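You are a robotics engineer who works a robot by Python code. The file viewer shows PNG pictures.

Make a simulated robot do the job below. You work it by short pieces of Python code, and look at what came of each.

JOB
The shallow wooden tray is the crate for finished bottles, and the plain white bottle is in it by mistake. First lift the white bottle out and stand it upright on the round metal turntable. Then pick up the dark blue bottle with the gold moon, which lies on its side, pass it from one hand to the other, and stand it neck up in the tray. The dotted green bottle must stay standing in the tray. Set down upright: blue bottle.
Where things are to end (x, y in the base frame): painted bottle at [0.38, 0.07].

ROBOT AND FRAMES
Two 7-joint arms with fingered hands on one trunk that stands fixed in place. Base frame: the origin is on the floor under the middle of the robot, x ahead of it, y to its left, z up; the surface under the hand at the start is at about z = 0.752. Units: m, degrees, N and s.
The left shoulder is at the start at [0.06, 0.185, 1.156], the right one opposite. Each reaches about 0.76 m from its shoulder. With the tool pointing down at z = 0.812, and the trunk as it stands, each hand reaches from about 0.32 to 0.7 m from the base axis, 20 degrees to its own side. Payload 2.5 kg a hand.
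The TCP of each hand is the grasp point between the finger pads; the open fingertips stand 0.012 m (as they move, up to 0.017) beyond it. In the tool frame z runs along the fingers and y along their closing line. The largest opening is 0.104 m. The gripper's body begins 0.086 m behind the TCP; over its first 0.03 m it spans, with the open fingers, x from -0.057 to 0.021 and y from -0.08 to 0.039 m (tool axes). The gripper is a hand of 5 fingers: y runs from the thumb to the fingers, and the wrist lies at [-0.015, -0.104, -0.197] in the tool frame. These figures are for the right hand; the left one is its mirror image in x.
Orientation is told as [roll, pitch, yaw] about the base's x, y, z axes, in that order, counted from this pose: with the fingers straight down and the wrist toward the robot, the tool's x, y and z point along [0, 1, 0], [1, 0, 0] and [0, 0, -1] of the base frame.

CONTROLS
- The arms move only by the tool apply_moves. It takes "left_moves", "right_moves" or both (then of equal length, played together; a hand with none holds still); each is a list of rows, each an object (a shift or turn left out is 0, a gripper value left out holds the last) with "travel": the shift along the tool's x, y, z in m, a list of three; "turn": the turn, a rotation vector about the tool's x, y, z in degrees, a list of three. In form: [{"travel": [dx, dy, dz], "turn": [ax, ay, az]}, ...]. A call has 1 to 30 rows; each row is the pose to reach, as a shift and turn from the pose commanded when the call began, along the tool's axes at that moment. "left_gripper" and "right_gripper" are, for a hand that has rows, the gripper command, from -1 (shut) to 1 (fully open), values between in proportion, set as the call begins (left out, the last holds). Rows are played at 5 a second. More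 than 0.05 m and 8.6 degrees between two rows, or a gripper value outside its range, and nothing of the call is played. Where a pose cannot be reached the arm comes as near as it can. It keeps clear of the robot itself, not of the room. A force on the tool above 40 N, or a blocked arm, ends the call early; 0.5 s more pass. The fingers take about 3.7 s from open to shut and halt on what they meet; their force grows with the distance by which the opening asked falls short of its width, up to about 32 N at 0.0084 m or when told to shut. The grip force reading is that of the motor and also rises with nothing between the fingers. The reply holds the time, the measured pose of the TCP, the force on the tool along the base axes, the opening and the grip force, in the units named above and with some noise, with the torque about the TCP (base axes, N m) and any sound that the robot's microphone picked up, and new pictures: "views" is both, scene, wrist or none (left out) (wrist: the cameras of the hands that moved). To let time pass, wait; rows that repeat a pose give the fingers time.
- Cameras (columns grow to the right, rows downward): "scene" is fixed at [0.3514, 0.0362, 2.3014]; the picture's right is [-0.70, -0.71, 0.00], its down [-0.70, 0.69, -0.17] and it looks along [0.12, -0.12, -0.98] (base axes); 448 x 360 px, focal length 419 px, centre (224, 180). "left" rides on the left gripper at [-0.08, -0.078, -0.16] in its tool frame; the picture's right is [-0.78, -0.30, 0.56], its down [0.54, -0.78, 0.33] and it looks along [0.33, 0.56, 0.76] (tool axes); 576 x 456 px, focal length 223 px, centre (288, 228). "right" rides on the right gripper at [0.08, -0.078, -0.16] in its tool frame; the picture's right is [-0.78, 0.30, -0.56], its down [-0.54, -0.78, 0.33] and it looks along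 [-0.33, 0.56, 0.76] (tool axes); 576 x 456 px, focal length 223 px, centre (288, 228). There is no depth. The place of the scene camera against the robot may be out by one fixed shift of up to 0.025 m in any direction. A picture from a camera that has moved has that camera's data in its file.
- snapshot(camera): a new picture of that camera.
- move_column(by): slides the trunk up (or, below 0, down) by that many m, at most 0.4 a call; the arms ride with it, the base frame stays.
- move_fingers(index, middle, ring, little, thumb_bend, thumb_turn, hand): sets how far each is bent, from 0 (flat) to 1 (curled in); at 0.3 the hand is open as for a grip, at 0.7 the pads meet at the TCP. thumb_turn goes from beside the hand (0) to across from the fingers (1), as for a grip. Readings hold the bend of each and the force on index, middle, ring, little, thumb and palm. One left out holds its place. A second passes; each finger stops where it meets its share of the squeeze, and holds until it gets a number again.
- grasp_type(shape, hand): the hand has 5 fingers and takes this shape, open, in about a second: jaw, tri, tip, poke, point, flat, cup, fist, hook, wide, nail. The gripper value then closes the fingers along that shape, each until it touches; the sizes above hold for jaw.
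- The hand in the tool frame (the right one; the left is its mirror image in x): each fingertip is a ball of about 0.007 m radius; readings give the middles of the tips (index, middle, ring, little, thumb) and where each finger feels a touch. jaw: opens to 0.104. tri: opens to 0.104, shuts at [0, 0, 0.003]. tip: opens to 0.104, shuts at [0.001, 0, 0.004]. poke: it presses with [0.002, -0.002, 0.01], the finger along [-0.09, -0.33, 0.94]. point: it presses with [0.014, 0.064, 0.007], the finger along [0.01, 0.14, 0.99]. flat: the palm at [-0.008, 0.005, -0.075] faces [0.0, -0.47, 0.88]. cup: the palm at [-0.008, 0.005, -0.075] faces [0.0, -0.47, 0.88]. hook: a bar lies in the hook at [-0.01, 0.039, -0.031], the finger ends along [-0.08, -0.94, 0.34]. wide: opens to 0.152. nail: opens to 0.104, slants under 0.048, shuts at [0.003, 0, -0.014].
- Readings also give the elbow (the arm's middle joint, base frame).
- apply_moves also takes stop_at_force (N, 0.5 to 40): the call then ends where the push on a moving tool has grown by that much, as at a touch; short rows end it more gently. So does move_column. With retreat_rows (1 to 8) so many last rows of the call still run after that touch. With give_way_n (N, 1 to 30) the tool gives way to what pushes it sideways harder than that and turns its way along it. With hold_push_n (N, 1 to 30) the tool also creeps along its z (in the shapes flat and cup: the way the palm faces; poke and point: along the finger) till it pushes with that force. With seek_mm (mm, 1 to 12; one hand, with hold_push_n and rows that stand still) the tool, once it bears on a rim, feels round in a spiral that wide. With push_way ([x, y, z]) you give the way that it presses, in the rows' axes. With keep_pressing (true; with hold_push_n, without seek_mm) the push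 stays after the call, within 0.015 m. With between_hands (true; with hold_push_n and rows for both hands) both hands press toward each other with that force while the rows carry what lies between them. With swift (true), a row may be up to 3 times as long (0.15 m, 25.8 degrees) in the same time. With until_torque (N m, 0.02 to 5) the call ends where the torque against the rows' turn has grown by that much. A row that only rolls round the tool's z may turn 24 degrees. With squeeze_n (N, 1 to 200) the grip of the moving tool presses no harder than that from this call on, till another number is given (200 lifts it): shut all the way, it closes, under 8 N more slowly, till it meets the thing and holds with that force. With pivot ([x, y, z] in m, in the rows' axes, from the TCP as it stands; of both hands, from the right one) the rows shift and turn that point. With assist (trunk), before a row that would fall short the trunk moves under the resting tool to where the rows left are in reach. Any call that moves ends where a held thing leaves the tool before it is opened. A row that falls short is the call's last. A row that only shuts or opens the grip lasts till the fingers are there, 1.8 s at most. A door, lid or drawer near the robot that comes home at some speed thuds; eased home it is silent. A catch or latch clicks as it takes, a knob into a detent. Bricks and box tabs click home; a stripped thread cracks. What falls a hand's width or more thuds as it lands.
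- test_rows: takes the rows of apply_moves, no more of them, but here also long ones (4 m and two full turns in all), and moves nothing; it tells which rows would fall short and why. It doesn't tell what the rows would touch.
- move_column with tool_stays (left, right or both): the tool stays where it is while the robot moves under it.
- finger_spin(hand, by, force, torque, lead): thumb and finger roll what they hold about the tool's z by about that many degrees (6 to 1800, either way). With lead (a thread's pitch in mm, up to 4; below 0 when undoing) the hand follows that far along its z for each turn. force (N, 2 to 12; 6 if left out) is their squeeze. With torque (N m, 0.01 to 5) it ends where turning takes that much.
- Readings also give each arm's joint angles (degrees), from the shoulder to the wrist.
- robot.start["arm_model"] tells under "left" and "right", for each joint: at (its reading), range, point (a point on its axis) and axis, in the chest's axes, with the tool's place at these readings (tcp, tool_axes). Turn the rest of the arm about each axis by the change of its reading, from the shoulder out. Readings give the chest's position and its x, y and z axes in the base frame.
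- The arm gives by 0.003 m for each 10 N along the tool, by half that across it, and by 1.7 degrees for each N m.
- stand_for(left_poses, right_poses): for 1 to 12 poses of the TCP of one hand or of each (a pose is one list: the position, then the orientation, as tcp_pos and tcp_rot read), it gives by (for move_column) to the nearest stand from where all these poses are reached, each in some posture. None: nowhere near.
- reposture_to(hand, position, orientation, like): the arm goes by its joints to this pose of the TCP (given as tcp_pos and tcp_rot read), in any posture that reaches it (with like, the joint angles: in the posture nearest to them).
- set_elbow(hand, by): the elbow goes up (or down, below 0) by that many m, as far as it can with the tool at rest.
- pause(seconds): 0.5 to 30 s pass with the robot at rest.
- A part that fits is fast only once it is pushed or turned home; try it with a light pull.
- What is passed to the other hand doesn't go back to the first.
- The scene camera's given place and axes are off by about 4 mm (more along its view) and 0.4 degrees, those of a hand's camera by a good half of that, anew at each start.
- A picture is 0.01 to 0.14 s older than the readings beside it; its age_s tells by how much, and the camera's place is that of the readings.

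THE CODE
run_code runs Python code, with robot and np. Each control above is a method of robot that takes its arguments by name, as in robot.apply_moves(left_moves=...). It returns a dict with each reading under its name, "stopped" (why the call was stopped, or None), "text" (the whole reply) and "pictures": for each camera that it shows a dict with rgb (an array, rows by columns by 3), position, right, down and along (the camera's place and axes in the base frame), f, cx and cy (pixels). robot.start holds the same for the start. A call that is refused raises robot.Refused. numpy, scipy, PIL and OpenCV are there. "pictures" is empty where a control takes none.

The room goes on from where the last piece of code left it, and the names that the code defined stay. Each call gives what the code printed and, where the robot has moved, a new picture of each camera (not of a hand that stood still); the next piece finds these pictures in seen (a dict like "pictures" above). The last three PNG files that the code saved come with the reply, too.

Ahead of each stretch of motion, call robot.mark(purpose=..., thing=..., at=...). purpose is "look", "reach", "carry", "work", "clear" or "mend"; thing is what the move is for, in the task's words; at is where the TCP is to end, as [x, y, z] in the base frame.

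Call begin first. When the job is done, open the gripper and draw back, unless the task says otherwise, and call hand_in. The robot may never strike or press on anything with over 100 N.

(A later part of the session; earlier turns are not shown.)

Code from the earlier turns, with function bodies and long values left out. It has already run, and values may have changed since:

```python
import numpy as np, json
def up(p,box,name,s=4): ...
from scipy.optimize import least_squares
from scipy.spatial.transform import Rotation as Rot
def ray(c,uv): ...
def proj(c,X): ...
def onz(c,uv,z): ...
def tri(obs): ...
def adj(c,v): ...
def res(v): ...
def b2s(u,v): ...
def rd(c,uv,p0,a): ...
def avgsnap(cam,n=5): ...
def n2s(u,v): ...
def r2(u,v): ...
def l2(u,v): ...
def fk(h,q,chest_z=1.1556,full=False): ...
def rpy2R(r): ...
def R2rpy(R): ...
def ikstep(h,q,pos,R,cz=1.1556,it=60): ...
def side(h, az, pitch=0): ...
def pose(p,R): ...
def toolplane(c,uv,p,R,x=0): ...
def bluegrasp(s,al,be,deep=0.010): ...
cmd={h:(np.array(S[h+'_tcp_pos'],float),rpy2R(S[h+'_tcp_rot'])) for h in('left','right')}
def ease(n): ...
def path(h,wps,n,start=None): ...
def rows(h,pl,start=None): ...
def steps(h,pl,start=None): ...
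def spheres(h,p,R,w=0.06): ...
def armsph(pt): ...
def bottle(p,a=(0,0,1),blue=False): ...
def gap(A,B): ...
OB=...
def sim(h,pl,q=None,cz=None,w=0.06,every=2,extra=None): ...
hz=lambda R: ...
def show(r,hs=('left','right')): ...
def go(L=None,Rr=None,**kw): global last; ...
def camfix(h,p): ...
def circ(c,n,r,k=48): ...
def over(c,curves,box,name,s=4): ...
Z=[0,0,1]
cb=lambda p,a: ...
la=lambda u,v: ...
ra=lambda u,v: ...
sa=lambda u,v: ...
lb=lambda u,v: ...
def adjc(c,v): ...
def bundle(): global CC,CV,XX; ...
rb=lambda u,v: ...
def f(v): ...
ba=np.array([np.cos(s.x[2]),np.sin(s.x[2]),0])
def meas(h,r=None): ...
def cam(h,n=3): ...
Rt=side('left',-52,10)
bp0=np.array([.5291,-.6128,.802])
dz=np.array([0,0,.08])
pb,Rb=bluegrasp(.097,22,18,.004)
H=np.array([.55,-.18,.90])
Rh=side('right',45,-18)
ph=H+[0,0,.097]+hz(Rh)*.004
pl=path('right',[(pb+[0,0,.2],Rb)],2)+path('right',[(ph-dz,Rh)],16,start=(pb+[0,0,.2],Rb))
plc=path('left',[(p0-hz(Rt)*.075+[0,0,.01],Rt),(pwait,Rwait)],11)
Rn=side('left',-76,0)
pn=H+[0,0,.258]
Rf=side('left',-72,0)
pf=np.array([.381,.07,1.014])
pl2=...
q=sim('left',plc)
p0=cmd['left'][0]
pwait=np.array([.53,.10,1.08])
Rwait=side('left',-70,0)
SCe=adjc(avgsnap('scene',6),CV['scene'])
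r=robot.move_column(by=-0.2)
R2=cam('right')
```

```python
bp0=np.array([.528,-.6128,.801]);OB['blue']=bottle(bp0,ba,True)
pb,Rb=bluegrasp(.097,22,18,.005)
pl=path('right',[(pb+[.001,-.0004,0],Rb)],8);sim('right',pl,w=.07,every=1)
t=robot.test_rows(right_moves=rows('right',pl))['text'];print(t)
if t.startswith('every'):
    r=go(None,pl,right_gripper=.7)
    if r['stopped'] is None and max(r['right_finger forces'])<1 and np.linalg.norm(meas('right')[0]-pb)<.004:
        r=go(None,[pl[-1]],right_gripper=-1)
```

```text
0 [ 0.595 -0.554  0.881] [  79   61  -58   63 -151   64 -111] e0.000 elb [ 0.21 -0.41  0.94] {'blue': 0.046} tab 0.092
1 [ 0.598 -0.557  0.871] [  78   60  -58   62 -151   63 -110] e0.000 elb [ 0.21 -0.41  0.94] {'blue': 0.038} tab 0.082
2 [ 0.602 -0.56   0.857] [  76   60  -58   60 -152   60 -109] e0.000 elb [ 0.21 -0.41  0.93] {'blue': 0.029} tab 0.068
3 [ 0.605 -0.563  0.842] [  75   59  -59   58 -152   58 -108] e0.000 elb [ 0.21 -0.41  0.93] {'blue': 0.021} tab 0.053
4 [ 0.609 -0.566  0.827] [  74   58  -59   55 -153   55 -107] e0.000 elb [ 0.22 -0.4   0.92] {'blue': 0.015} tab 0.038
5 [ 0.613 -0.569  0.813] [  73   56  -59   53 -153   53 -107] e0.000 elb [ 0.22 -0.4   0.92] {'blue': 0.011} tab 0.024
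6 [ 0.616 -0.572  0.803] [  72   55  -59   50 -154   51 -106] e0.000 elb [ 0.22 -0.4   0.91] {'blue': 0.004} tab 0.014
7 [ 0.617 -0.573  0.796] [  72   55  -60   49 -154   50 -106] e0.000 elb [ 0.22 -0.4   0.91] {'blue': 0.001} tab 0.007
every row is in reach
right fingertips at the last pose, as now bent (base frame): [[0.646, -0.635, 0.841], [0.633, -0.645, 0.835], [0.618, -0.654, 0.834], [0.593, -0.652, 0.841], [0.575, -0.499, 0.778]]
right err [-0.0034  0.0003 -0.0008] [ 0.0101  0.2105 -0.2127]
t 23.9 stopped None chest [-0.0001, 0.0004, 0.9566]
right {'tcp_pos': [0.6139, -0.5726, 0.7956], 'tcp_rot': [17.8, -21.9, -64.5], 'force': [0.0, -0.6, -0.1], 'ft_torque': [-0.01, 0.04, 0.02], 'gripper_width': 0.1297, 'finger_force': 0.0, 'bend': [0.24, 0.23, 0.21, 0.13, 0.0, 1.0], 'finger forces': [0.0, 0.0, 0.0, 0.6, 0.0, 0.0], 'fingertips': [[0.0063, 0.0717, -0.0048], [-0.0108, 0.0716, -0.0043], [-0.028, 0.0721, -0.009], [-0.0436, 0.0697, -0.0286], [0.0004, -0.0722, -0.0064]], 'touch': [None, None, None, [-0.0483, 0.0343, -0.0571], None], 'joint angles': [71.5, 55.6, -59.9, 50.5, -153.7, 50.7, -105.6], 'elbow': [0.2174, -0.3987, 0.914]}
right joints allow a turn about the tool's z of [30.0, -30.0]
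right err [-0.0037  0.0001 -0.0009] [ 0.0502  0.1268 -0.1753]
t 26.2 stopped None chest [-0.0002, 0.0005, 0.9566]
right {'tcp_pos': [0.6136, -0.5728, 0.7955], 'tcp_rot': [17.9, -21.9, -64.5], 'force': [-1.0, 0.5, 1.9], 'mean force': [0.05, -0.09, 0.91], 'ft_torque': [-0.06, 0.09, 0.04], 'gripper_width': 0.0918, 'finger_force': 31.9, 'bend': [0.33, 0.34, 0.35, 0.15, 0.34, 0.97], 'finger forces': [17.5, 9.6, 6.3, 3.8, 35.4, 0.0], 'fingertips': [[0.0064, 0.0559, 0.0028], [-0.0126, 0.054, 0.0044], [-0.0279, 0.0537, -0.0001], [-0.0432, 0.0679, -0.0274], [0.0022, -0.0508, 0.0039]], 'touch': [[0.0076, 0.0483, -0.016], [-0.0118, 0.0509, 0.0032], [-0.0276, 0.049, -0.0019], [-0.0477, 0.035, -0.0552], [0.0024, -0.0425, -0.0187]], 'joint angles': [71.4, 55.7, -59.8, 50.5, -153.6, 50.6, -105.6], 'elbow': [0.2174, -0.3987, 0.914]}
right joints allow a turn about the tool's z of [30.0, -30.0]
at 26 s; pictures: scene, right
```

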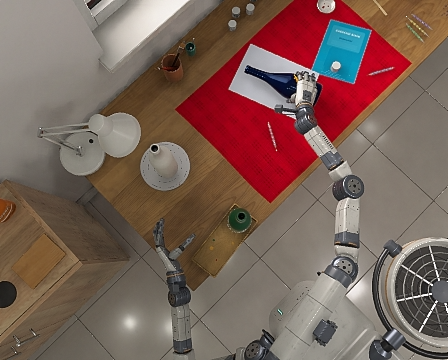

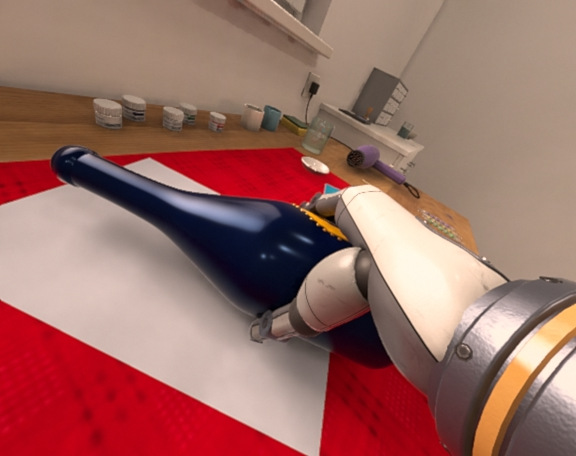

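```python
R3=cam('right');pg,Rg=meas('right')
robot.mark(purpose='carry',thing='dark blue bottle',at=[float(x) for x in ph])
r=robot.move_column(by=0.03);last=r;show(r,['right'])
for h in cmd: cmd[h]=(cmd[h][0]+[0,0,.03],cmd[h][1])
R4=cam('right');p,R=meas('right')
mv=lambda X:(np.array(X)-pg)@Rg@R.T+p
over(R3,cb(bp0,ba),(30,110,430,390),'a.png',3)
over(R4,[mv(X) for X in cb(bp0,ba)],(30,110,430,390),'b.png',3)
```

```text
t 27.2 stopped None chest [-0.0001, -0.0011, 0.9864]
right {'tcp_pos': [0.6143, -0.5725, 0.8225], 'tcp_rot': [17.7, -21.7, -64.5], 'force': [0.6, -0.5, -5.8], 'ft_torque': [-0.01, 0.02, -0.03], 'gripper_width': 0.0913, 'finger_force': 31.8, 'bend': [0.34, 0.35, 0.36, 0.17, 0.36, 0.97], 'finger forces': [15.8, 9.4, 6.2, 3.5, 35.0, 0.0], 'fingertips': [[0.0056, 0.0555, 0.0033], [-0.0102, 0.0529, 0.004], [-0.0283, 0.0524, 0.0002], [-0.0436, 0.0673, -0.0259], [0.0007, -0.0519, 0.0023]], 'touch': [[0.0075, 0.0483, -0.016], [-0.0114, 0.0487, 0.0035], [-0.0279, 0.0478, -0.0005], [-0.0491, 0.0357, -0.0538], [0.0011, -0.0441, -0.0175]], 'joint angles': [71.1, 55.4, -59.2, 50.2, -154.0, 50.6, -105.8], 'elbow': [0.2212, -0.3953, 0.9399]}
at 27 s; pictures: scene, right, left, a.png, b.png
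```

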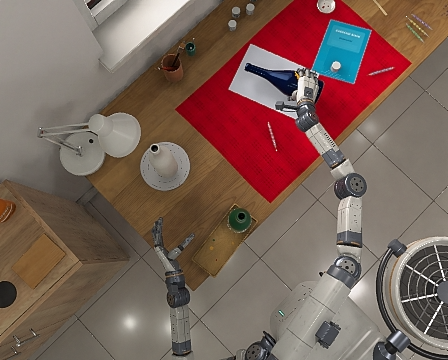

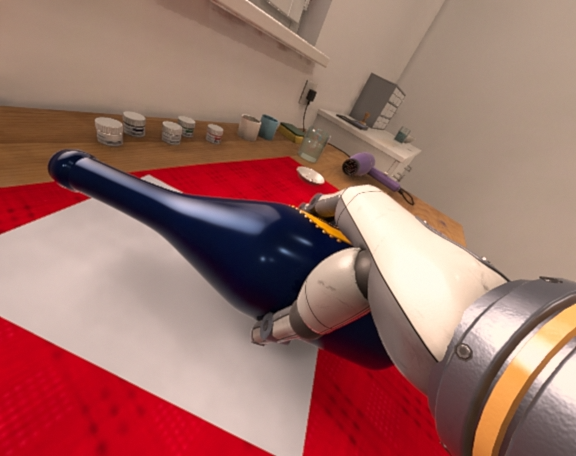

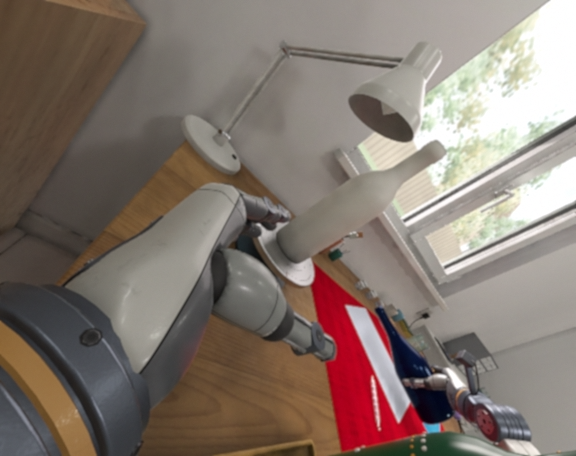

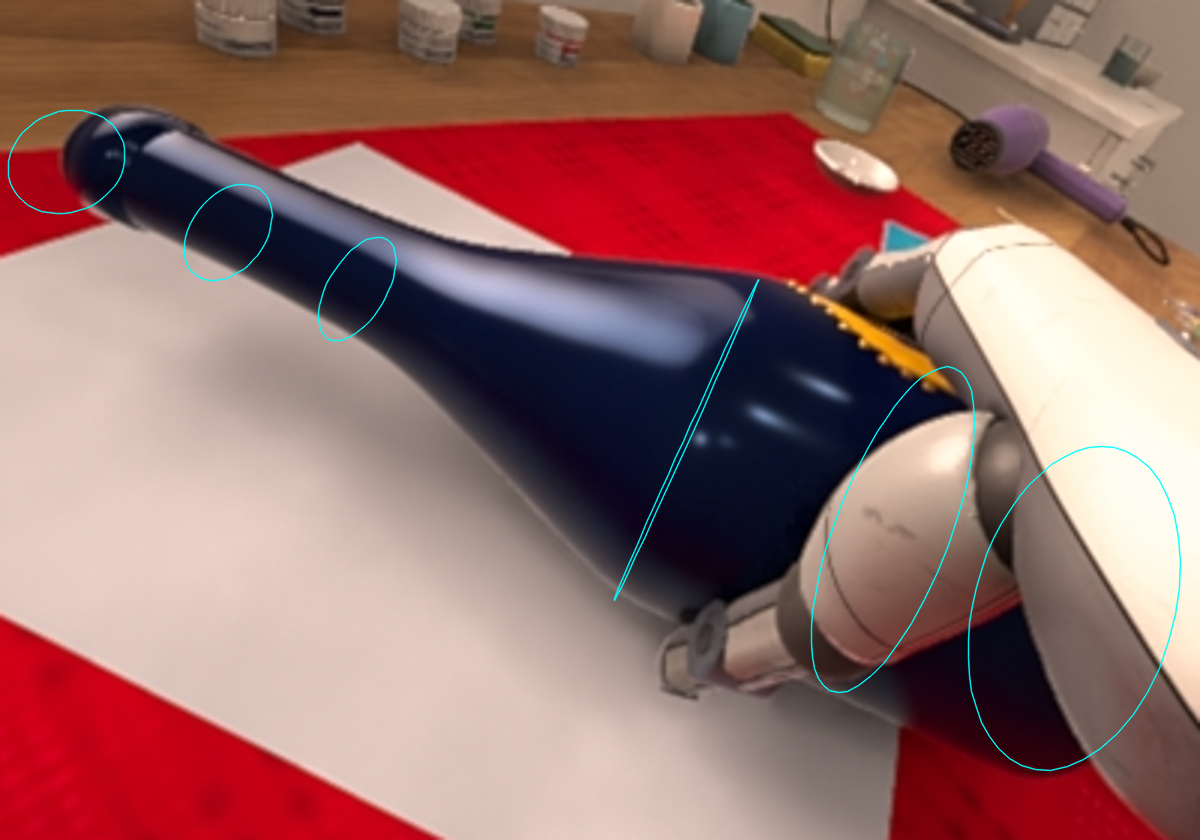

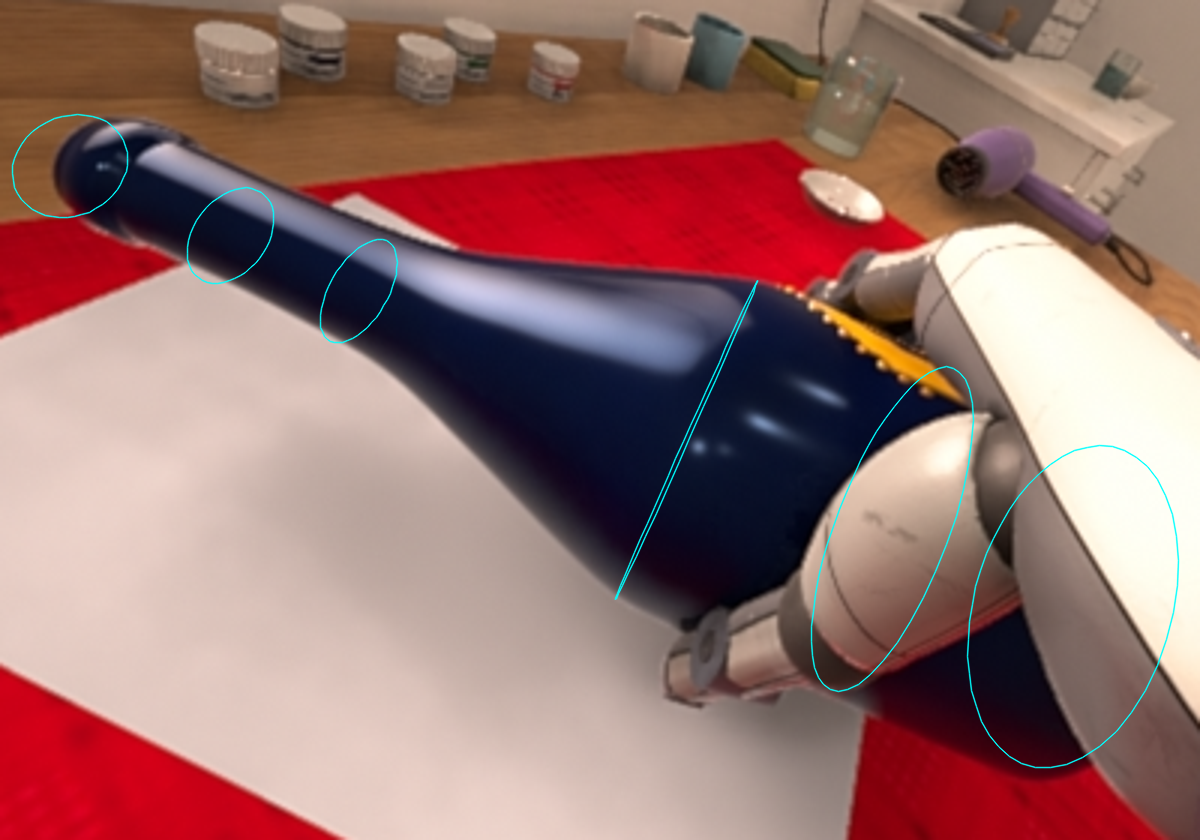

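```python
r=robot.move_column(by=0.25);last=r;show(r,['right'])
for h in cmd: cmd[h]=(cmd[h][0]+[0,0,.25],cmd[h][1])
H=np.array([.55,-.18,.90]);Rh=side('right',45,-18);ph=H+[0,0,.095]+hz(Rh)*.005
Rn=side('left',-76,0);pn=H+[0,0,.252]
plR=path('right',[(ph,Rh)],20);plL=path('left',[(pn-hz(Rn)*.085,Rn)],20)
t=robot.test_rows(right_moves=rows('right',plR),left_moves=rows('left',plL))['text'];print(t,steps('right',plR))
if t.startswith('every') and r['stopped'] is None and r['right_gripper_width']>.088:
    robot.mark(purpose='carry',thing='dark blue bottle',at=[float(x) for x in ph])
    r=go(plL,plR,left_gripper=.45)
```

```text
t 30.8 stopped None chest [0.001, -0.0004, 1.2364]
right {'tcp_pos': [0.614, -0.5726, 1.0732], 'tcp_rot': [17.7, -21.7, -64.5], 'force': [-0.1, 0.0, -5.9], 'ft_torque': [-0.01, 0.02, -0.01], 'gripper_width': 0.093, 'finger_force': 32.2, 'bend': [0.34, 0.35, 0.35, 0.1, 0.36, 0.98], 'finger forces': [15.6, 10.2, 5.7, 0.1, 33.7, 0.0], 'fingertips': [[0.0072, 0.0548, 0.003], [-0.0114, 0.0533, 0.0051], [-0.0279, 0.0521, 0.0017], [-0.0439, 0.0715, -0.0311], [-0.0021, -0.052, 0.0021]], 'touch': [[0.0074, 0.0473, -0.0141], [-0.011, 0.049, 0.0036], [-0.0279, 0.0473, -0.002], None, [0.0001, -0.0444, -0.0182]], 'joint angles': [71.3, 55.6, -59.8, 50.6, -153.8, 50.7, -105.4], 'elbow': [0.2192, -0.3989, 1.193]}
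every row is in reach
left fingertips at the last pose, as now bent (base frame): [[0.585, -0.086, 1.158], [0.587, -0.086, 1.141], [0.587, -0.082, 1.124], [0.579, -0.063, 1.109], [0.472, -0.113, 1.153]]
right fingertips at the last pose, as now bent (base frame): [[0.591, -0.213, 1.003], [0.594, -0.207, 0.986], [0.595, -0.205, 0.969], [0.59, -0.237, 0.943], [0.517, -0.136, 0.995]] (np.float64(0.0276), np.float64(6.54))
left err [0.0004 0.0008 0.0004] [ 0.025   0.3152 -0.2003]
right err [-0.0046  0.0022 -0.0005] [ 0.0716  0.4948 -0.199 ]
t 35.6 stopped None chest [0.0, -0.0007, 1.2368]
left {'tcp_pos': [0.5298, -0.0967, 1.1524], 'tcp_rot': [-89.9, 0.3, 13.8], 'force': [-0.3, -0.1, -1.1], 'ft_torque': [0.02, -0.04, 0.02], 'gripper_width': 0.0743, 'finger_force': 0.1, 'bend': [0.41, 0.41, 0.41, 0.42, 0.41, 0.99], 'finger forces': [0.0, 0.0, 0.1, 0.0, 0.0, 0.0], 'fingertips': [[-0.006, 0.0448, 0.0042], [0.0108, 0.0449, 0.0041], [0.0276, 0.0455, 0.0004], [0.0421, 0.0446, -0.0133], [0.0004, -0.0451, 0.0034]], 'joint angles': [38.3, 19.5, -46.5, 105.0, 9.2, -29.5, 121.4], 'elbow': [0.2317, 0.2638, 1.0426]}
right {'tcp_pos': [0.5489, -0.1743, 0.9945], 'tcp_rot': [107.7, 0.4, -45.2], 'force': [0.2, 0.1, -5.2], 'ft_torque': [-0.01, -0.04, -0.01], 'gripper_width': 0.0924, 'finger_force': 32.3, 'bend': [0.34, 0.34, 0.35, 0.1, 0.36, 0.98], 'finger forces': [16.4, 10.2, 5.7, 0.8, 33.1, 0.0], 'fingertips': [[0.0056, 0.0556, 0.0029], [-0.0123, 0.0529, 0.0048], [-0.0279, 0.0521, 0.0017], [-0.0439, 0.071, -0.0301], [-0.0003, -0.0519, 0.0028]], 'touch': [[0.0058, 0.0483, -0.0148], [-0.0109, 0.0487, 0.0044], [-0.0288, 0.0479, -0.0019], [-0.0483, 0.0326, -0.0595], [0.0011, -0.0436, -0.0176]], 'joint angles': [4.7, 22.7, -19.2, 81.4, -138.7, -25.9, -97.0], 'elbow': [0.0997, -0.2816, 0.9887]}
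left joints allow a turn about the tool's z of [140.0, -150.0]
right joints allow a turn about the tool's z of [160.0, -50.0]
at 36 s; pictures: scene, right, left
```

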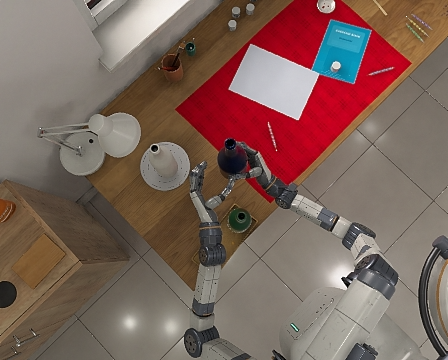

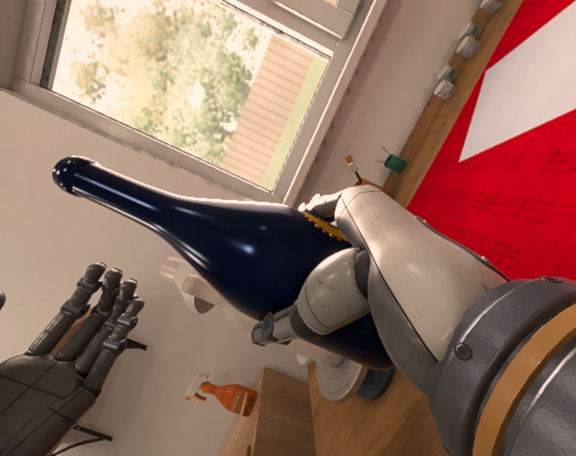

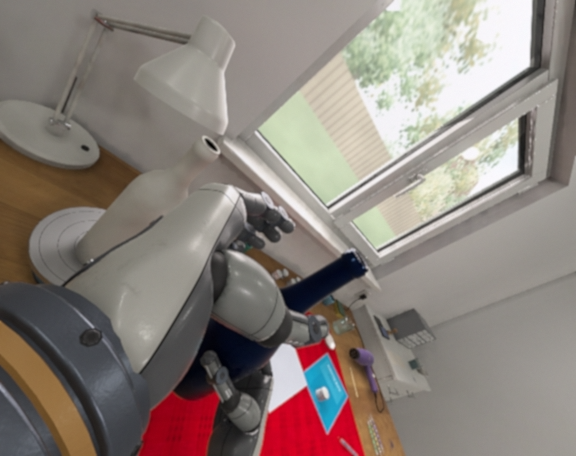

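```python
R5=cam('right');L5=cam('left');S5=cam('scene')
up(R5,(40,140,400,390),'a.png',4)
up(L5,(160,230,380,410),'b.png',6)
Sb=dict(S5);Sb['rgb']=255*(S5['rgb']/255)**.6
up(Sb,(200,125,270,195),'c.png',12)
```

```text
at 36 s; pictures: a.png, b.png, c.png
```

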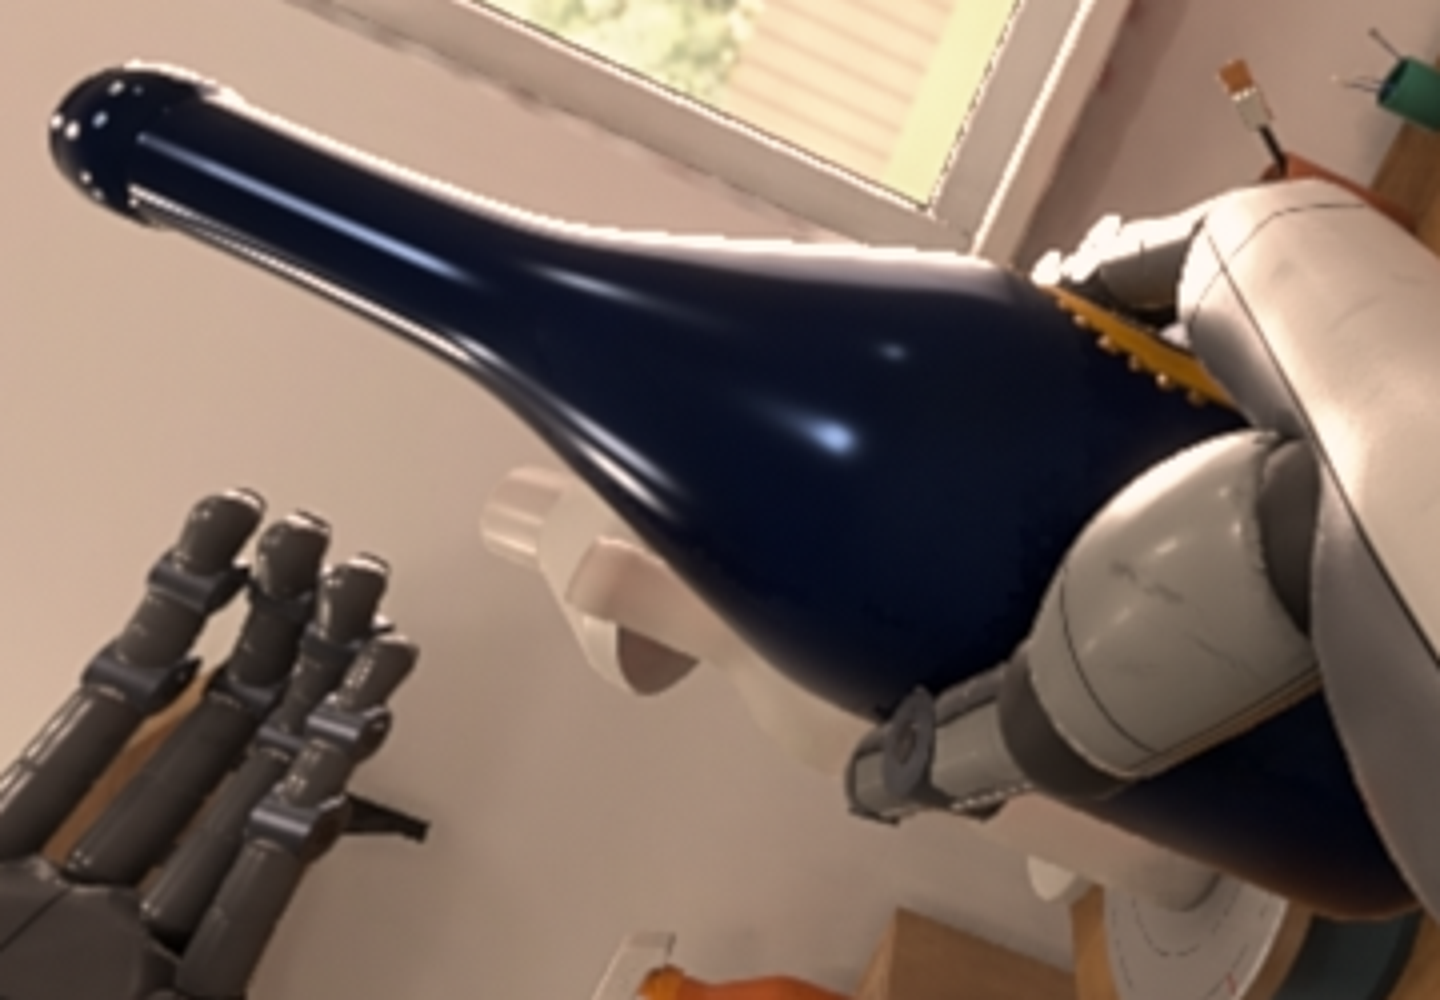

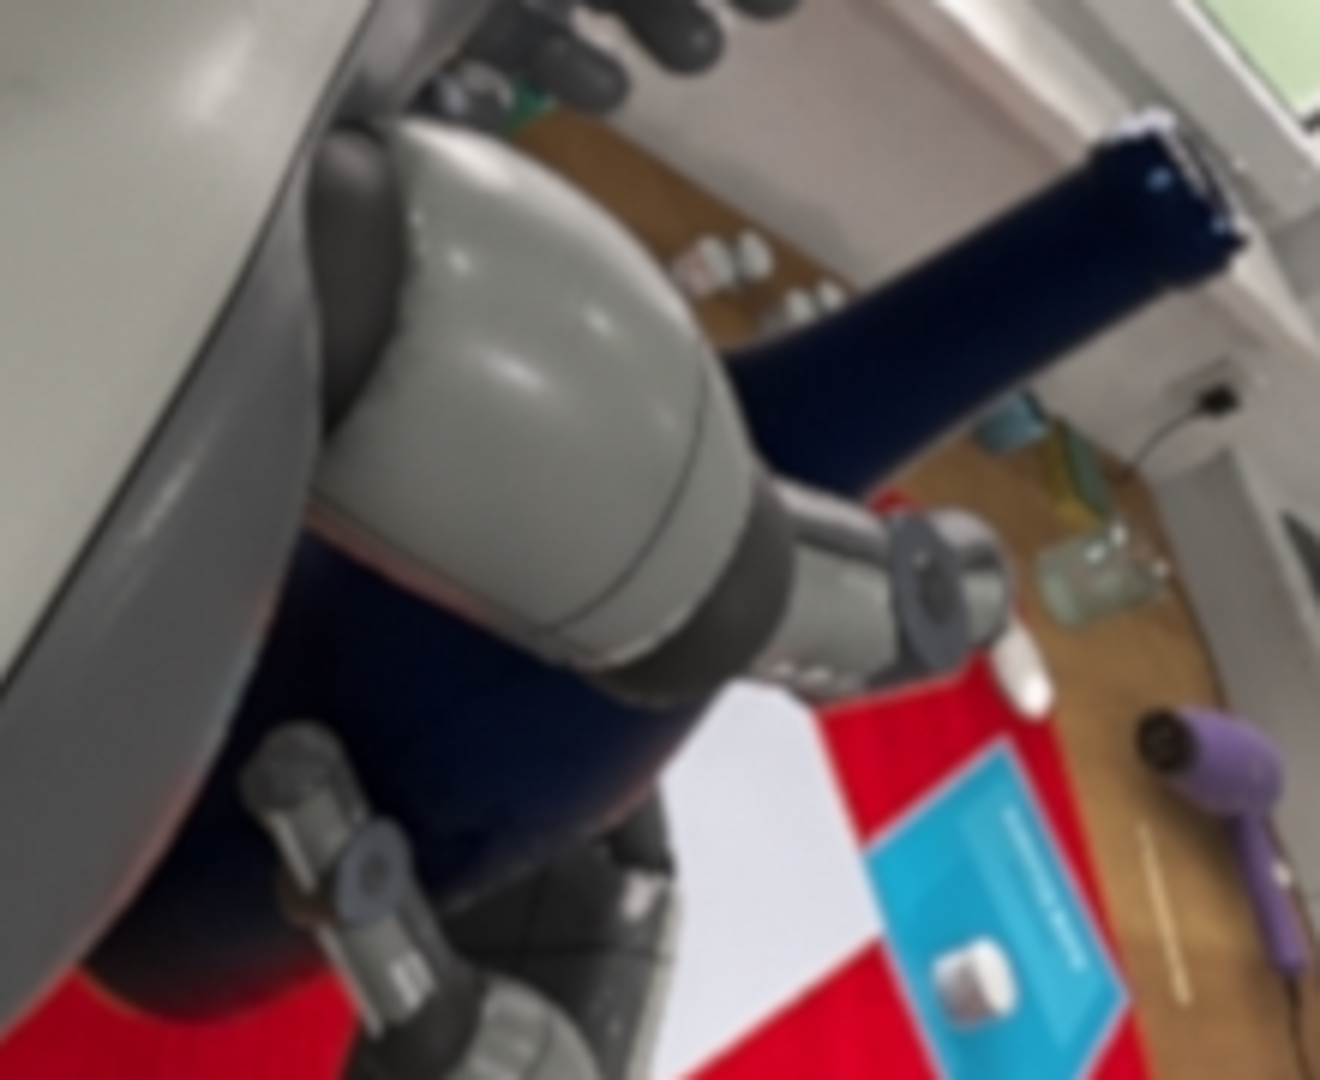

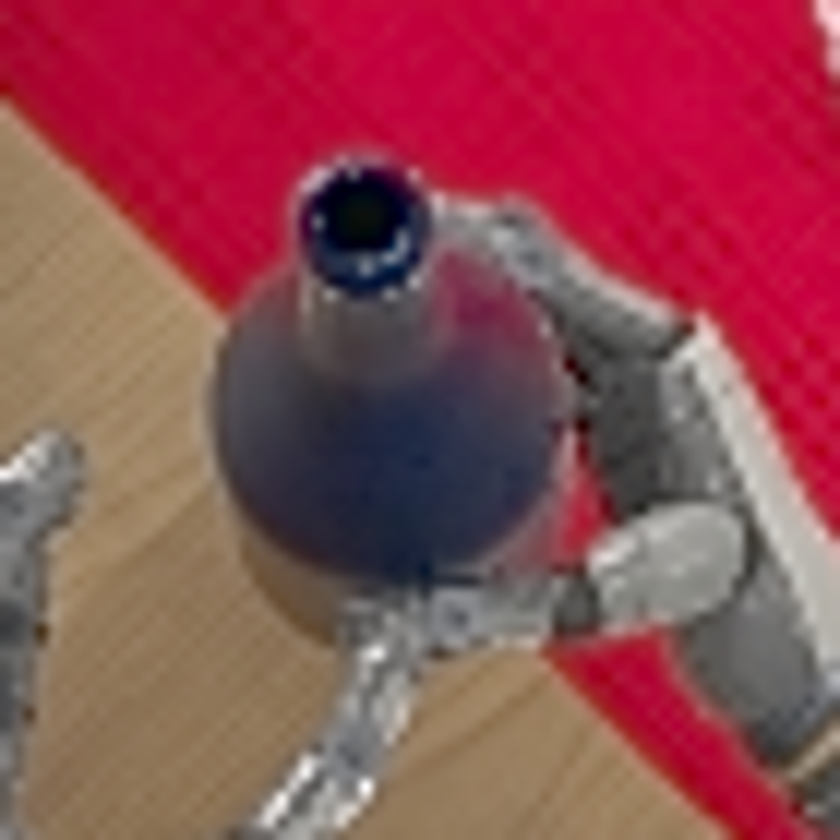

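```python
a5=lambda u,v:(40+u/4,140+v/4);b5=lambda u,v:(160+u/6,230+v/6);c5=lambda u,v:(200+u/12,125+v/12)
def axis(v): a=np.array([v[3],v[4],1]);return np.array(v[:3]),a/np.linalg.norm(a)
def ringd(c,uv,C,a,r):
    o,d=ray(c,uv);X=circ(C,a,r,720)-o;return np.linalg.norm(np.cross(X,d),axis=1).min()
def rings(c,uv,C,a,r):
    o,d=ray(c,uv);X=o+d*((C-o)@a)/(d@a);return (np.linalg.norm(X-C)-r)*abs(d@a)
neck=[(R5,a5(*p)) for p in[(260,100),(400,158),(200,243),(350,320)]]+[(L5,b5(*p)) for p in[(1050,183),(900,270),(1130,312),(1000,398)]]
bod=[(R5,a5(*p)) for p in[(860,715),(1090,815),(1250,888),(1100,312),(1200,365)]]+[(L5,b5(*p)) for p in[(300,978),(560,842)]]+[(S5,c5(*p)) for p in[(212,430),(570,385)]]
def f(v):
    p0,a=axis(v);r=[]
    for c,uv in neck:r.append(abs(rd(c,uv,p0,a)[1])-v[5])
    for c,uv in bod:r.append(abs(rd(c,uv,p0,a)[1])-v[6])
    for c,uv in[(L5,b5(1205,175)),(S5,c5(362,215))]:
        o,d=ray(c,uv);r+=list(np.cross(p0+a*v[7]-o,d))
    r.append(rings(R5,a5(52,120),p0+a*(v[7]-.002),a,.0142))
    for c,uv in[(L5,b5(100,988)),(L5,b5(190,1021)),(R5,a5(1350,921)),(R5,a5(1405,911)),(S5,c5(290,625))]:r.append(rings(c,uv,p0+a*.005,a,v[6]-.001))
    return np.array(r)*1000
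s=least_squares(f,[.55,-.18,.9,0,0,.0135,.046,.29]);print(s.x,np.round(s.fun,1))
hb,ha=axis(s.x);Lb_=s.x[7];print('top',hb+ha*Lb_)
for c,uv in[(L5,b5(1090,153)),(L5,b5(1185,290)),(L5,b5(800,328)),(L5,b5(900,462))]:print(rd(c,uv,hb,ha))
p,R=meas('left')
print([ (proj(R5,p+R@np.array(t))-[40,140])*4 for t in last['left_fingertips']])
```

```text
[ 0.5427 -0.1787  0.8963  0.0582  0.0113  0.0154  0.0465  0.294 ] [ 0.7  1.6 -0.1  1.8 -1.4  0.2 -2.1 -0.7 -0.1 -0.2  0.4  0.7 -0.8 -0.8 -0.3 -0.7  1.2  0.  -0.   0.3  0.7  0.7 -0.   0.4  0.5  0.5 -0.2 -1.   0.3]
top [ 0.5598 -0.1754  1.1899]
(np.float64(0.2789287576581352), np.float64(-0.014651629454190242))
(np.float64(0.27934025911986404), np.float64(0.014935252695919776))
(np.float64(0.20913864344787078), np.float64(-0.016727501823374867))
(np.float64(0.21329556916658285), np.float64(0.015426256504226975))
[array([224.7823, 514.5541]), array([292.3618, 542.1538]), array([353.7762, 582.5319]), array([383.7572, 658.3798]), array([-217.7486,  641.2101])]
at 36 s; pictures: none, as the robot has not moved
```

```python
N=hb+ha*.258
Q=Rot.from_rotvec(np.cross(ha,[0,0,1])).as_matrix()
# resync my record of the commanded poses with the readings
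cmd['right']=meas('right');cmd['left']=meas('left')
pR,RR=cmd['right'];tR=(N+Q@(pR-N),Q@RR)
pn=N-hz(Rn)*.0025
robot.mark(purpose='reach',thing='dark blue bottle',at=[float(x) for x in pn])
r=go(path('left',[(pn,Rn)],7),path('right',[tR],7),left_gripper=.1)
R6=cam('right');L6=cam('left')
prof=[(0.005,.046),(.06,.0465),(.12,.0465),(.215,.0155),(.258,.0145),(.293,.015)]
hb2=N-np.array([0,0,.258])
over(R6,cb(hb2,Z),(0,100,300,340),'a.png',4);over(L6,cb(hb2,Z),(160,160,420,400),'b.png',4)
```

```text
left err [-0.0006  0.0009  0.0011] [ 0.2428 -0.145   0.3003]
right err [ 0.0038 -0.0023  0.0012] [-0.0247 -0.4213  0.0348]
t 37.5 stopped None chest [0.0, 0.0, 1.2356]
left {'tcp_pos': [0.5565, -0.1725, 1.155], 'tcp_rot': [-89.8, -0.2, 14.3], 'force': [-1.1, 1.0, -0.5], 'ft_torque': [-0.01, -0.02, 0.03], 'gripper_width': 0.0558, 'finger_force': 0.1, 'bend': [0.48, 0.48, 0.48, 0.49, 0.5, 1.0], 'finger forces': [0.0, 0.1, 0.0, 0.0, 0.1, 0.0], 'fingertips': [[-0.0059, 0.0354, 0.0046], [0.0114, 0.0356, 0.0037], [0.0285, 0.0371, 0.0002], [0.0403, 0.035, -0.0095], [0.0001, -0.0352, 0.0023]], 'joint angles': [43.7, 3.4, -48.8, 88.6, 0.9, -28.7, 122.2], 'elbow': [0.2577, 0.1857, 1.0521]}
right {'tcp_pos': [0.562, -0.1748, 0.9955], 'tcp_rot': [110.8, -1.8, -45.2], 'force': [0.8, 0.4, -5.8], 'ft_torque': [0.0, -0.02, 0.0], 'gripper_width': 0.0924, 'finger_force': 31.8, 'bend': [0.34, 0.35, 0.36, 0.12, 0.37, 0.98], 'finger forces': [16.3, 9.9, 6.4, 1.8, 34.1, 0.1], 'fingertips': [[0.0064, 0.0556, 0.0031], [-0.0113, 0.0526, 0.0051], [-0.0279, 0.0521, 0.0017], [-0.0436, 0.0699, -0.0288], [-0.0003, -0.0519, 0.0028]], 'touch': [[0.0077, 0.0477, -0.0157], [-0.0104, 0.0482, 0.004], [-0.0274, 0.0472, -0.0021], [-0.0483, 0.0333, -0.0576], [0.0015, -0.0442, -0.0178]], 'joint angles': [9.5, 22.4, -22.9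, 73.8, -140.5, -32.9, -93.1], 'elbow': [0.1178, -0.2789, 0.9893]}
left joints allow a turn about the tool's z of [90.0, -130.0]
right joints allow a turn about the tool's z of [150.0, -40.0]
at 37 s; pictures: scene, right, left, a.png, b.png
```

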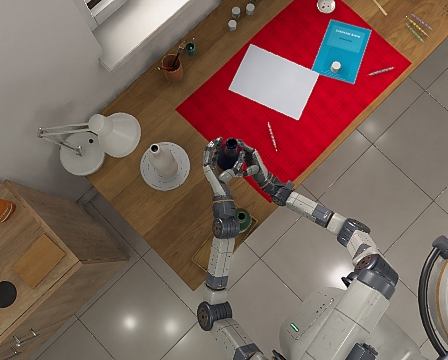

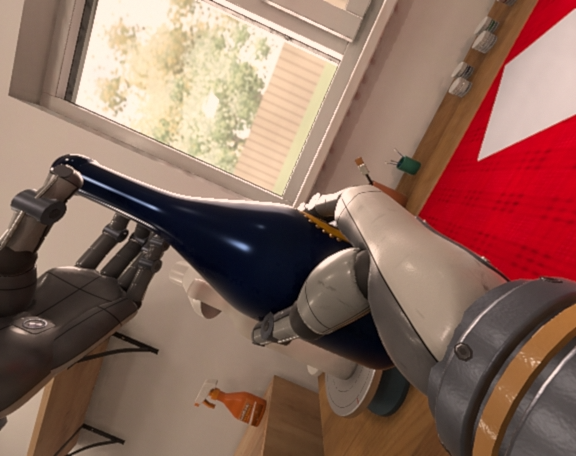

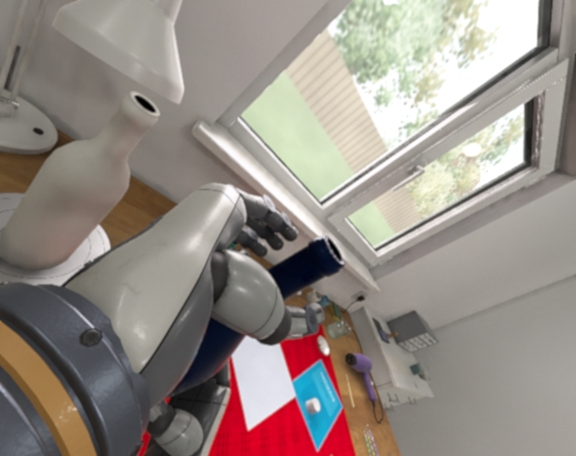

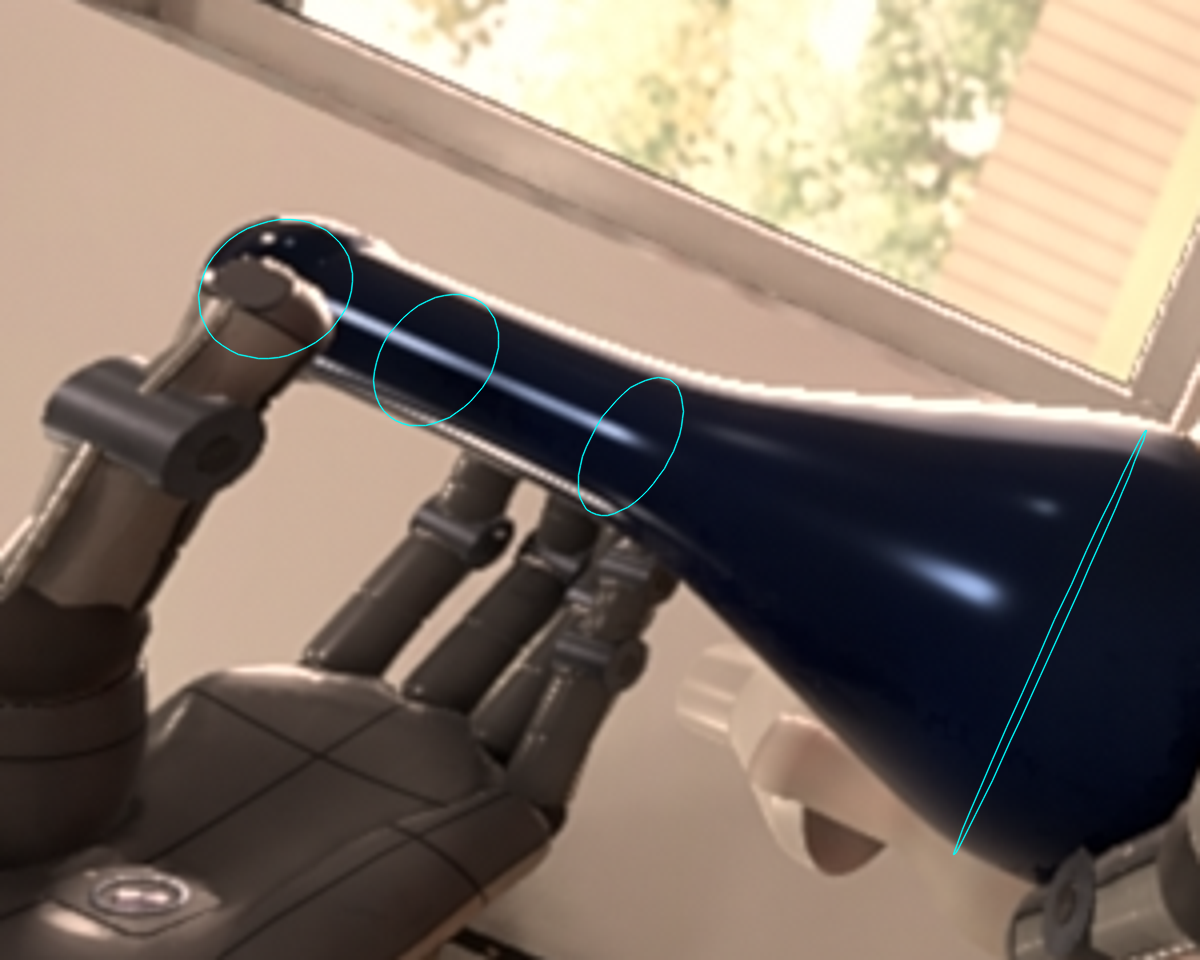

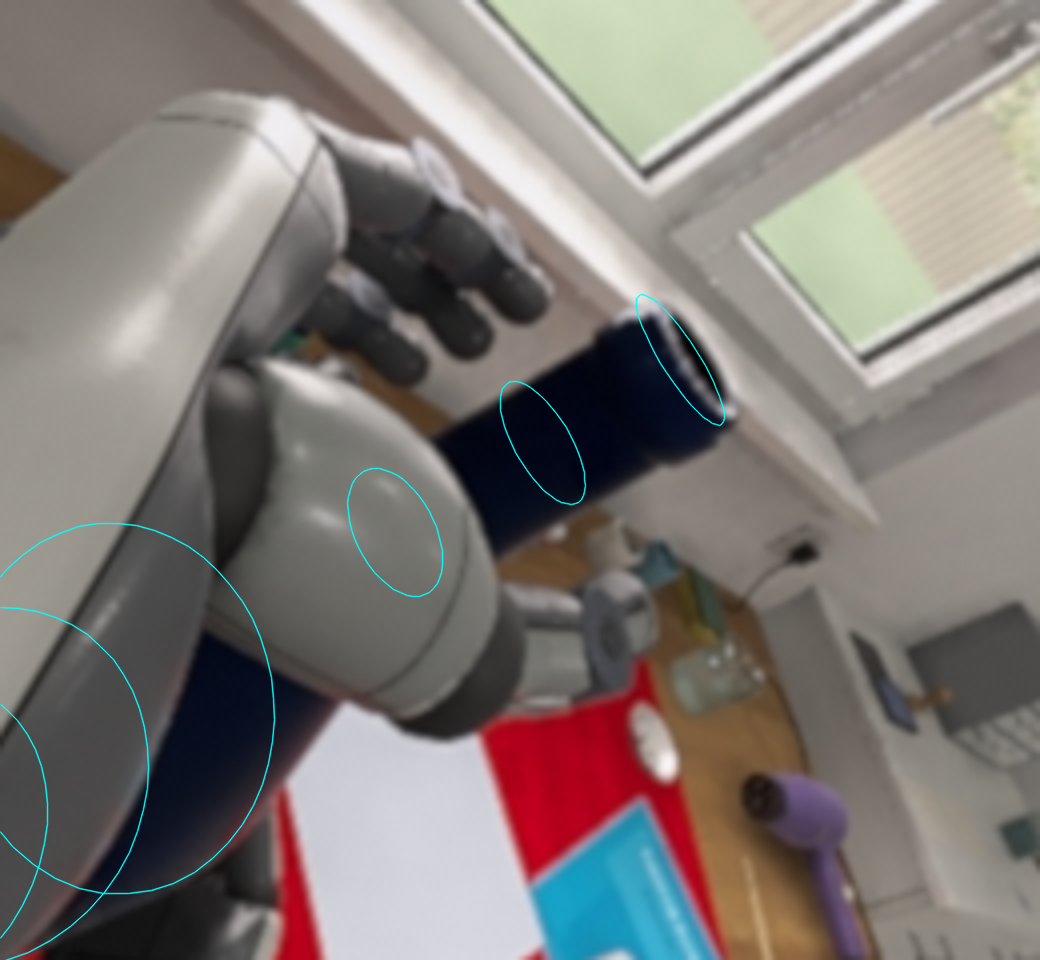

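```python
a6=lambda u,v:(u/4,100+v/4);b6=lambda u,v:(160+u/4,160+v/4)
ne=[(R6,a6(*p)) for p in[(430,270),(600,338),(350,388),(540,480)]]+[(L6,b6(*p)) for p in[(585,348),(450,428),(640,470),(520,542)]]
s=least_squares(lambda v:[1000*(abs(rd(c,uv,np.r_[v[:2],0],np.array([0,0,1.]))[1])-v[2+(c is L6)]) for c,uv in ne],[.557,-.176,.014,.014]);print(s.x,s.fun)
p,R=meas('left');print(R.T@(np.r_[s.x[:2],p[2]]-p))
print([ (proj(R6,p+R@np.array(t))-[0,100])*4 for t in last['left_fingertips']])
print([ (proj(L6,p+R@np.array(t))-[160,160])*4 for t in last['left_fingertips']])
```

```text
[ 0.5575 -0.178   0.0148  0.014 ] [-0.7286  0.7336 -0.7276  0.7227 -0.5803  0.5874 -0.3811  0.374 ]
[-0.     -0.0004  0.0055]
[array([522.5963, 375.7166]), array([587.0191, 408.5478]), array([648.355 , 451.0596]), array([670.9221, 506.0133]), array([270.0542, 318.048 ])]
[array([522.6334, 294.9804]), array([464.1036, 331.2008]), array([400.8718, 358.0914]), array([339.9832, 379.667 ]), array([602.436 , 602.7168])]
at 37 s; pictures: none, as the robot has not moved
```

```python
p0=cmd['left'][0]+hz(Rn)*.003
r=go([(p0,Rn)]*6,left_gripper=-1);show(r,['right'])
```

```text
left err [-0.0001  0.0011  0.0007] [ 0.3644 -0.2172  0.4008]
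t 39.3 stopped None chest [0.0, -0.0001, 1.2356]
left {'tcp_pos': [0.5578, -0.1752, 1.1546], 'tcp_rot': [-89.7, -0.3, 14.4], 'force': [1.2, -0.5, 0.4], 'mean force': [0.25, 0.12, 0.08], 'ft_torque': [0.05, -0.17, 0.05], 'gripper_width': 0.0252, 'finger_force': 32.0, 'bend': [0.63, 0.62, 0.61, 0.45, 0.59, 1.0], 'finger forces': [14.7, 8.1, 4.2, 0.0, 26.1, 0.1], 'fingertips': [[-0.005, 0.0163, 0.0053], [0.0108, 0.019, 0.0037], [0.0281, 0.0186, 0.0003], [0.0432, 0.0405, -0.0115], [-0.0002, -0.0207, 0.0019]], 'touch': [[-0.0056, 0.0132, 0.0041], [0.0122, 0.0135, 0.0037], [0.0278, 0.0151, 0.0], None, [0.0001, -0.0179, 0.0026]], 'joint angles': [43.9, 2.8, -48.8, 87.9, 0.6, -28.6, 122.0], 'elbow': [0.2589, 0.1841, 1.0531]}
left joints allow a turn about the tool's z of [90.0, -130.0]
t 39.3 stopped None chest [0.0, -0.0001, 1.2356]
right {'tcp_pos': [0.5618, -0.175, 0.9952], 'tcp_rot': [110.8, -1.7, -45.4], 'force': [-1.0, -0.8, -7.2], 'mean force': [-0.43, -0.15, -6.39], 'ft_torque': [-0.01, 0.02, -0.06], 'gripper_width': 0.0921, 'finger_force': 31.7, 'bend': [0.34, 0.35, 0.36, 0.13, 0.37, 0.98], 'finger forces': [15.8, 9.9, 6.6, 1.5, 34.0, 0.0], 'fingertips': [[0.006, 0.054, 0.0027], [-0.0113, 0.0526, 0.0051], [-0.0279, 0.0521, 0.0017], [-0.0438, 0.0686, -0.0285], [-0.0003, -0.0519, 0.0028]], 'touch': [[0.0065, 0.0482, -0.0152], [-0.0115, 0.0475, 0.004], [-0.0284, 0.0479, -0.0025], [-0.0482, 0.0342, -0.0578], [-0.0002, -0.0444, -0.0184]], 'joint angles': [9.5, 22.4, -23.0, 73.8, -140.6, -33.0, -93.1], 'elbow': [0.1178, -0.2789, 0.9893]}
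left joints allow a turn about the tool's z of [90.0, -130.0]
at 39 s; pictures: scene, left
```

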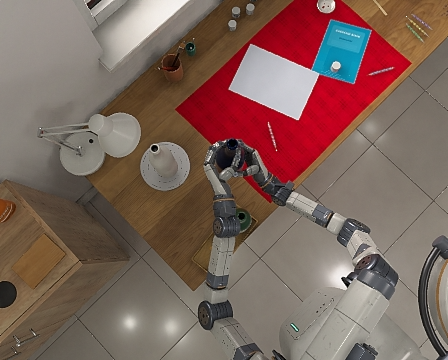

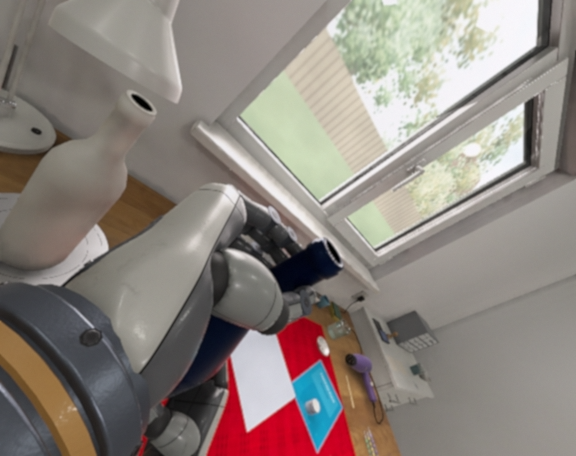

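```python
pR,RR=cmd['right'];pend=pR-hz(RR)*.08+[0,-.07,.01]
robot.mark(purpose='clear',thing='dark blue bottle',at=[float(x) for x in pend])
r=go(None,[(pR,RR)],right_gripper=.8);show(r,['left'])
if r['stopped'] is None and r['left_gripper_width']>.02 and r['left_force'][2]<-3.5 and r['right_gripper_width']>.115:
    pl=path('right',[(pR-hz(RR)*.065,RR),(pend,RR)],8)
    t=robot.test_rows(right_moves=rows('right',pl))['text'];print(t)
    if t.startswith('every'):
        r=go(None,pl);show(r,['left'])
R7=cam('right');L7=cam('left');S7=cam('scene')
hb2=np.array([.557,-.178,.8965])
over(R7,cb(hb2,Z),(0,150,400,430),'a.png',3);over(L7,cb(hb2,Z),(160,160,420,400),'b.png',4)
S7['rgb']=255*(S7['rgb']/255)**.6;over(S7,cb(hb2,Z),(200,125,270,195),'c.png',12)
```

```text
right err [ 0.0031 -0.0019  0.0012] [ 0.0457 -0.3509 -0.1655]
t 40.8 stopped None chest [0.0, -0.0001, 1.2356]
right {'tcp_pos': [0.5613, -0.1744, 0.9955], 'tcp_rot': [110.8, -1.7, -45.4], 'force': [-0.4, -0.1, -1.2], 'mean force': [-0.37, -0.17, -2.39], 'ft_torque': [0.01, -0.02, 0.04], 'gripper_width': 0.1386, 'finger_force': 0.0, 'bend': [0.2, 0.21, 0.19, 0.04, 0.0, 1.0], 'finger forces': [0.0, 0.0, 0.1, 0.0, 0.1, 0.0], 'fingertips': [[0.0061, 0.0752, -0.0088], [-0.0109, 0.075, -0.0068], [-0.027, 0.0757, -0.01], [-0.0435, 0.0742, -0.0349], [-0.0003, -0.0771, -0.009]], 'joint angles': [9.7, 22.4, -23.0, 73.7, -140.5, -32.9, -93.1], 'elbow': [0.1213, -0.281, 0.9905]}
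right joints allow a turn about the tool's z of [150.0, -40.0]
t 40.8 stopped None chest [0.0, -0.0001, 1.2356]
left {'tcp_pos': [0.5576, -0.1763, 1.1533], 'tcp_rot': [-89.7, -0.1, 14.3], 'force': [0.5, 0.4, -1.0], 'mean force': [0.56, 0.08, -0.16], 'ft_torque': [0.0, -0.01, 0.01], 'gripper_width': 0.0206, 'finger_force': 32.1, 'bend': [0.62, 0.62, 0.61, 0.46, 0.59, 1.0], 'finger forces': [16.6, 8.4, 4.1, 0.0, 29.4, 0.1], 'fingertips': [[-0.005, 0.0163, 0.0053], [0.0096, 0.0181, 0.0042], [0.0281, 0.0186, 0.0003], [0.0424, 0.0399, -0.0121], [-0.0002, -0.0207, 0.0019]], 'touch': [[-0.0048, 0.0128, 0.004], [0.0104, 0.014, 0.0041], [0.0281, 0.0132, 0.0007], None, [-0.0006, -0.0156, 0.0018]], 'joint angles': [43.7, 2.8, -48.8, 87.8, 0.6, -28.5, 122.1], 'elbow': [0.2574, 0.1854, 1.0479]}
right joints allow a turn about the tool's z of [150.0, -40.0]
at 41 s; pictures: scene, right, left, a.png, b.png, c.png
```

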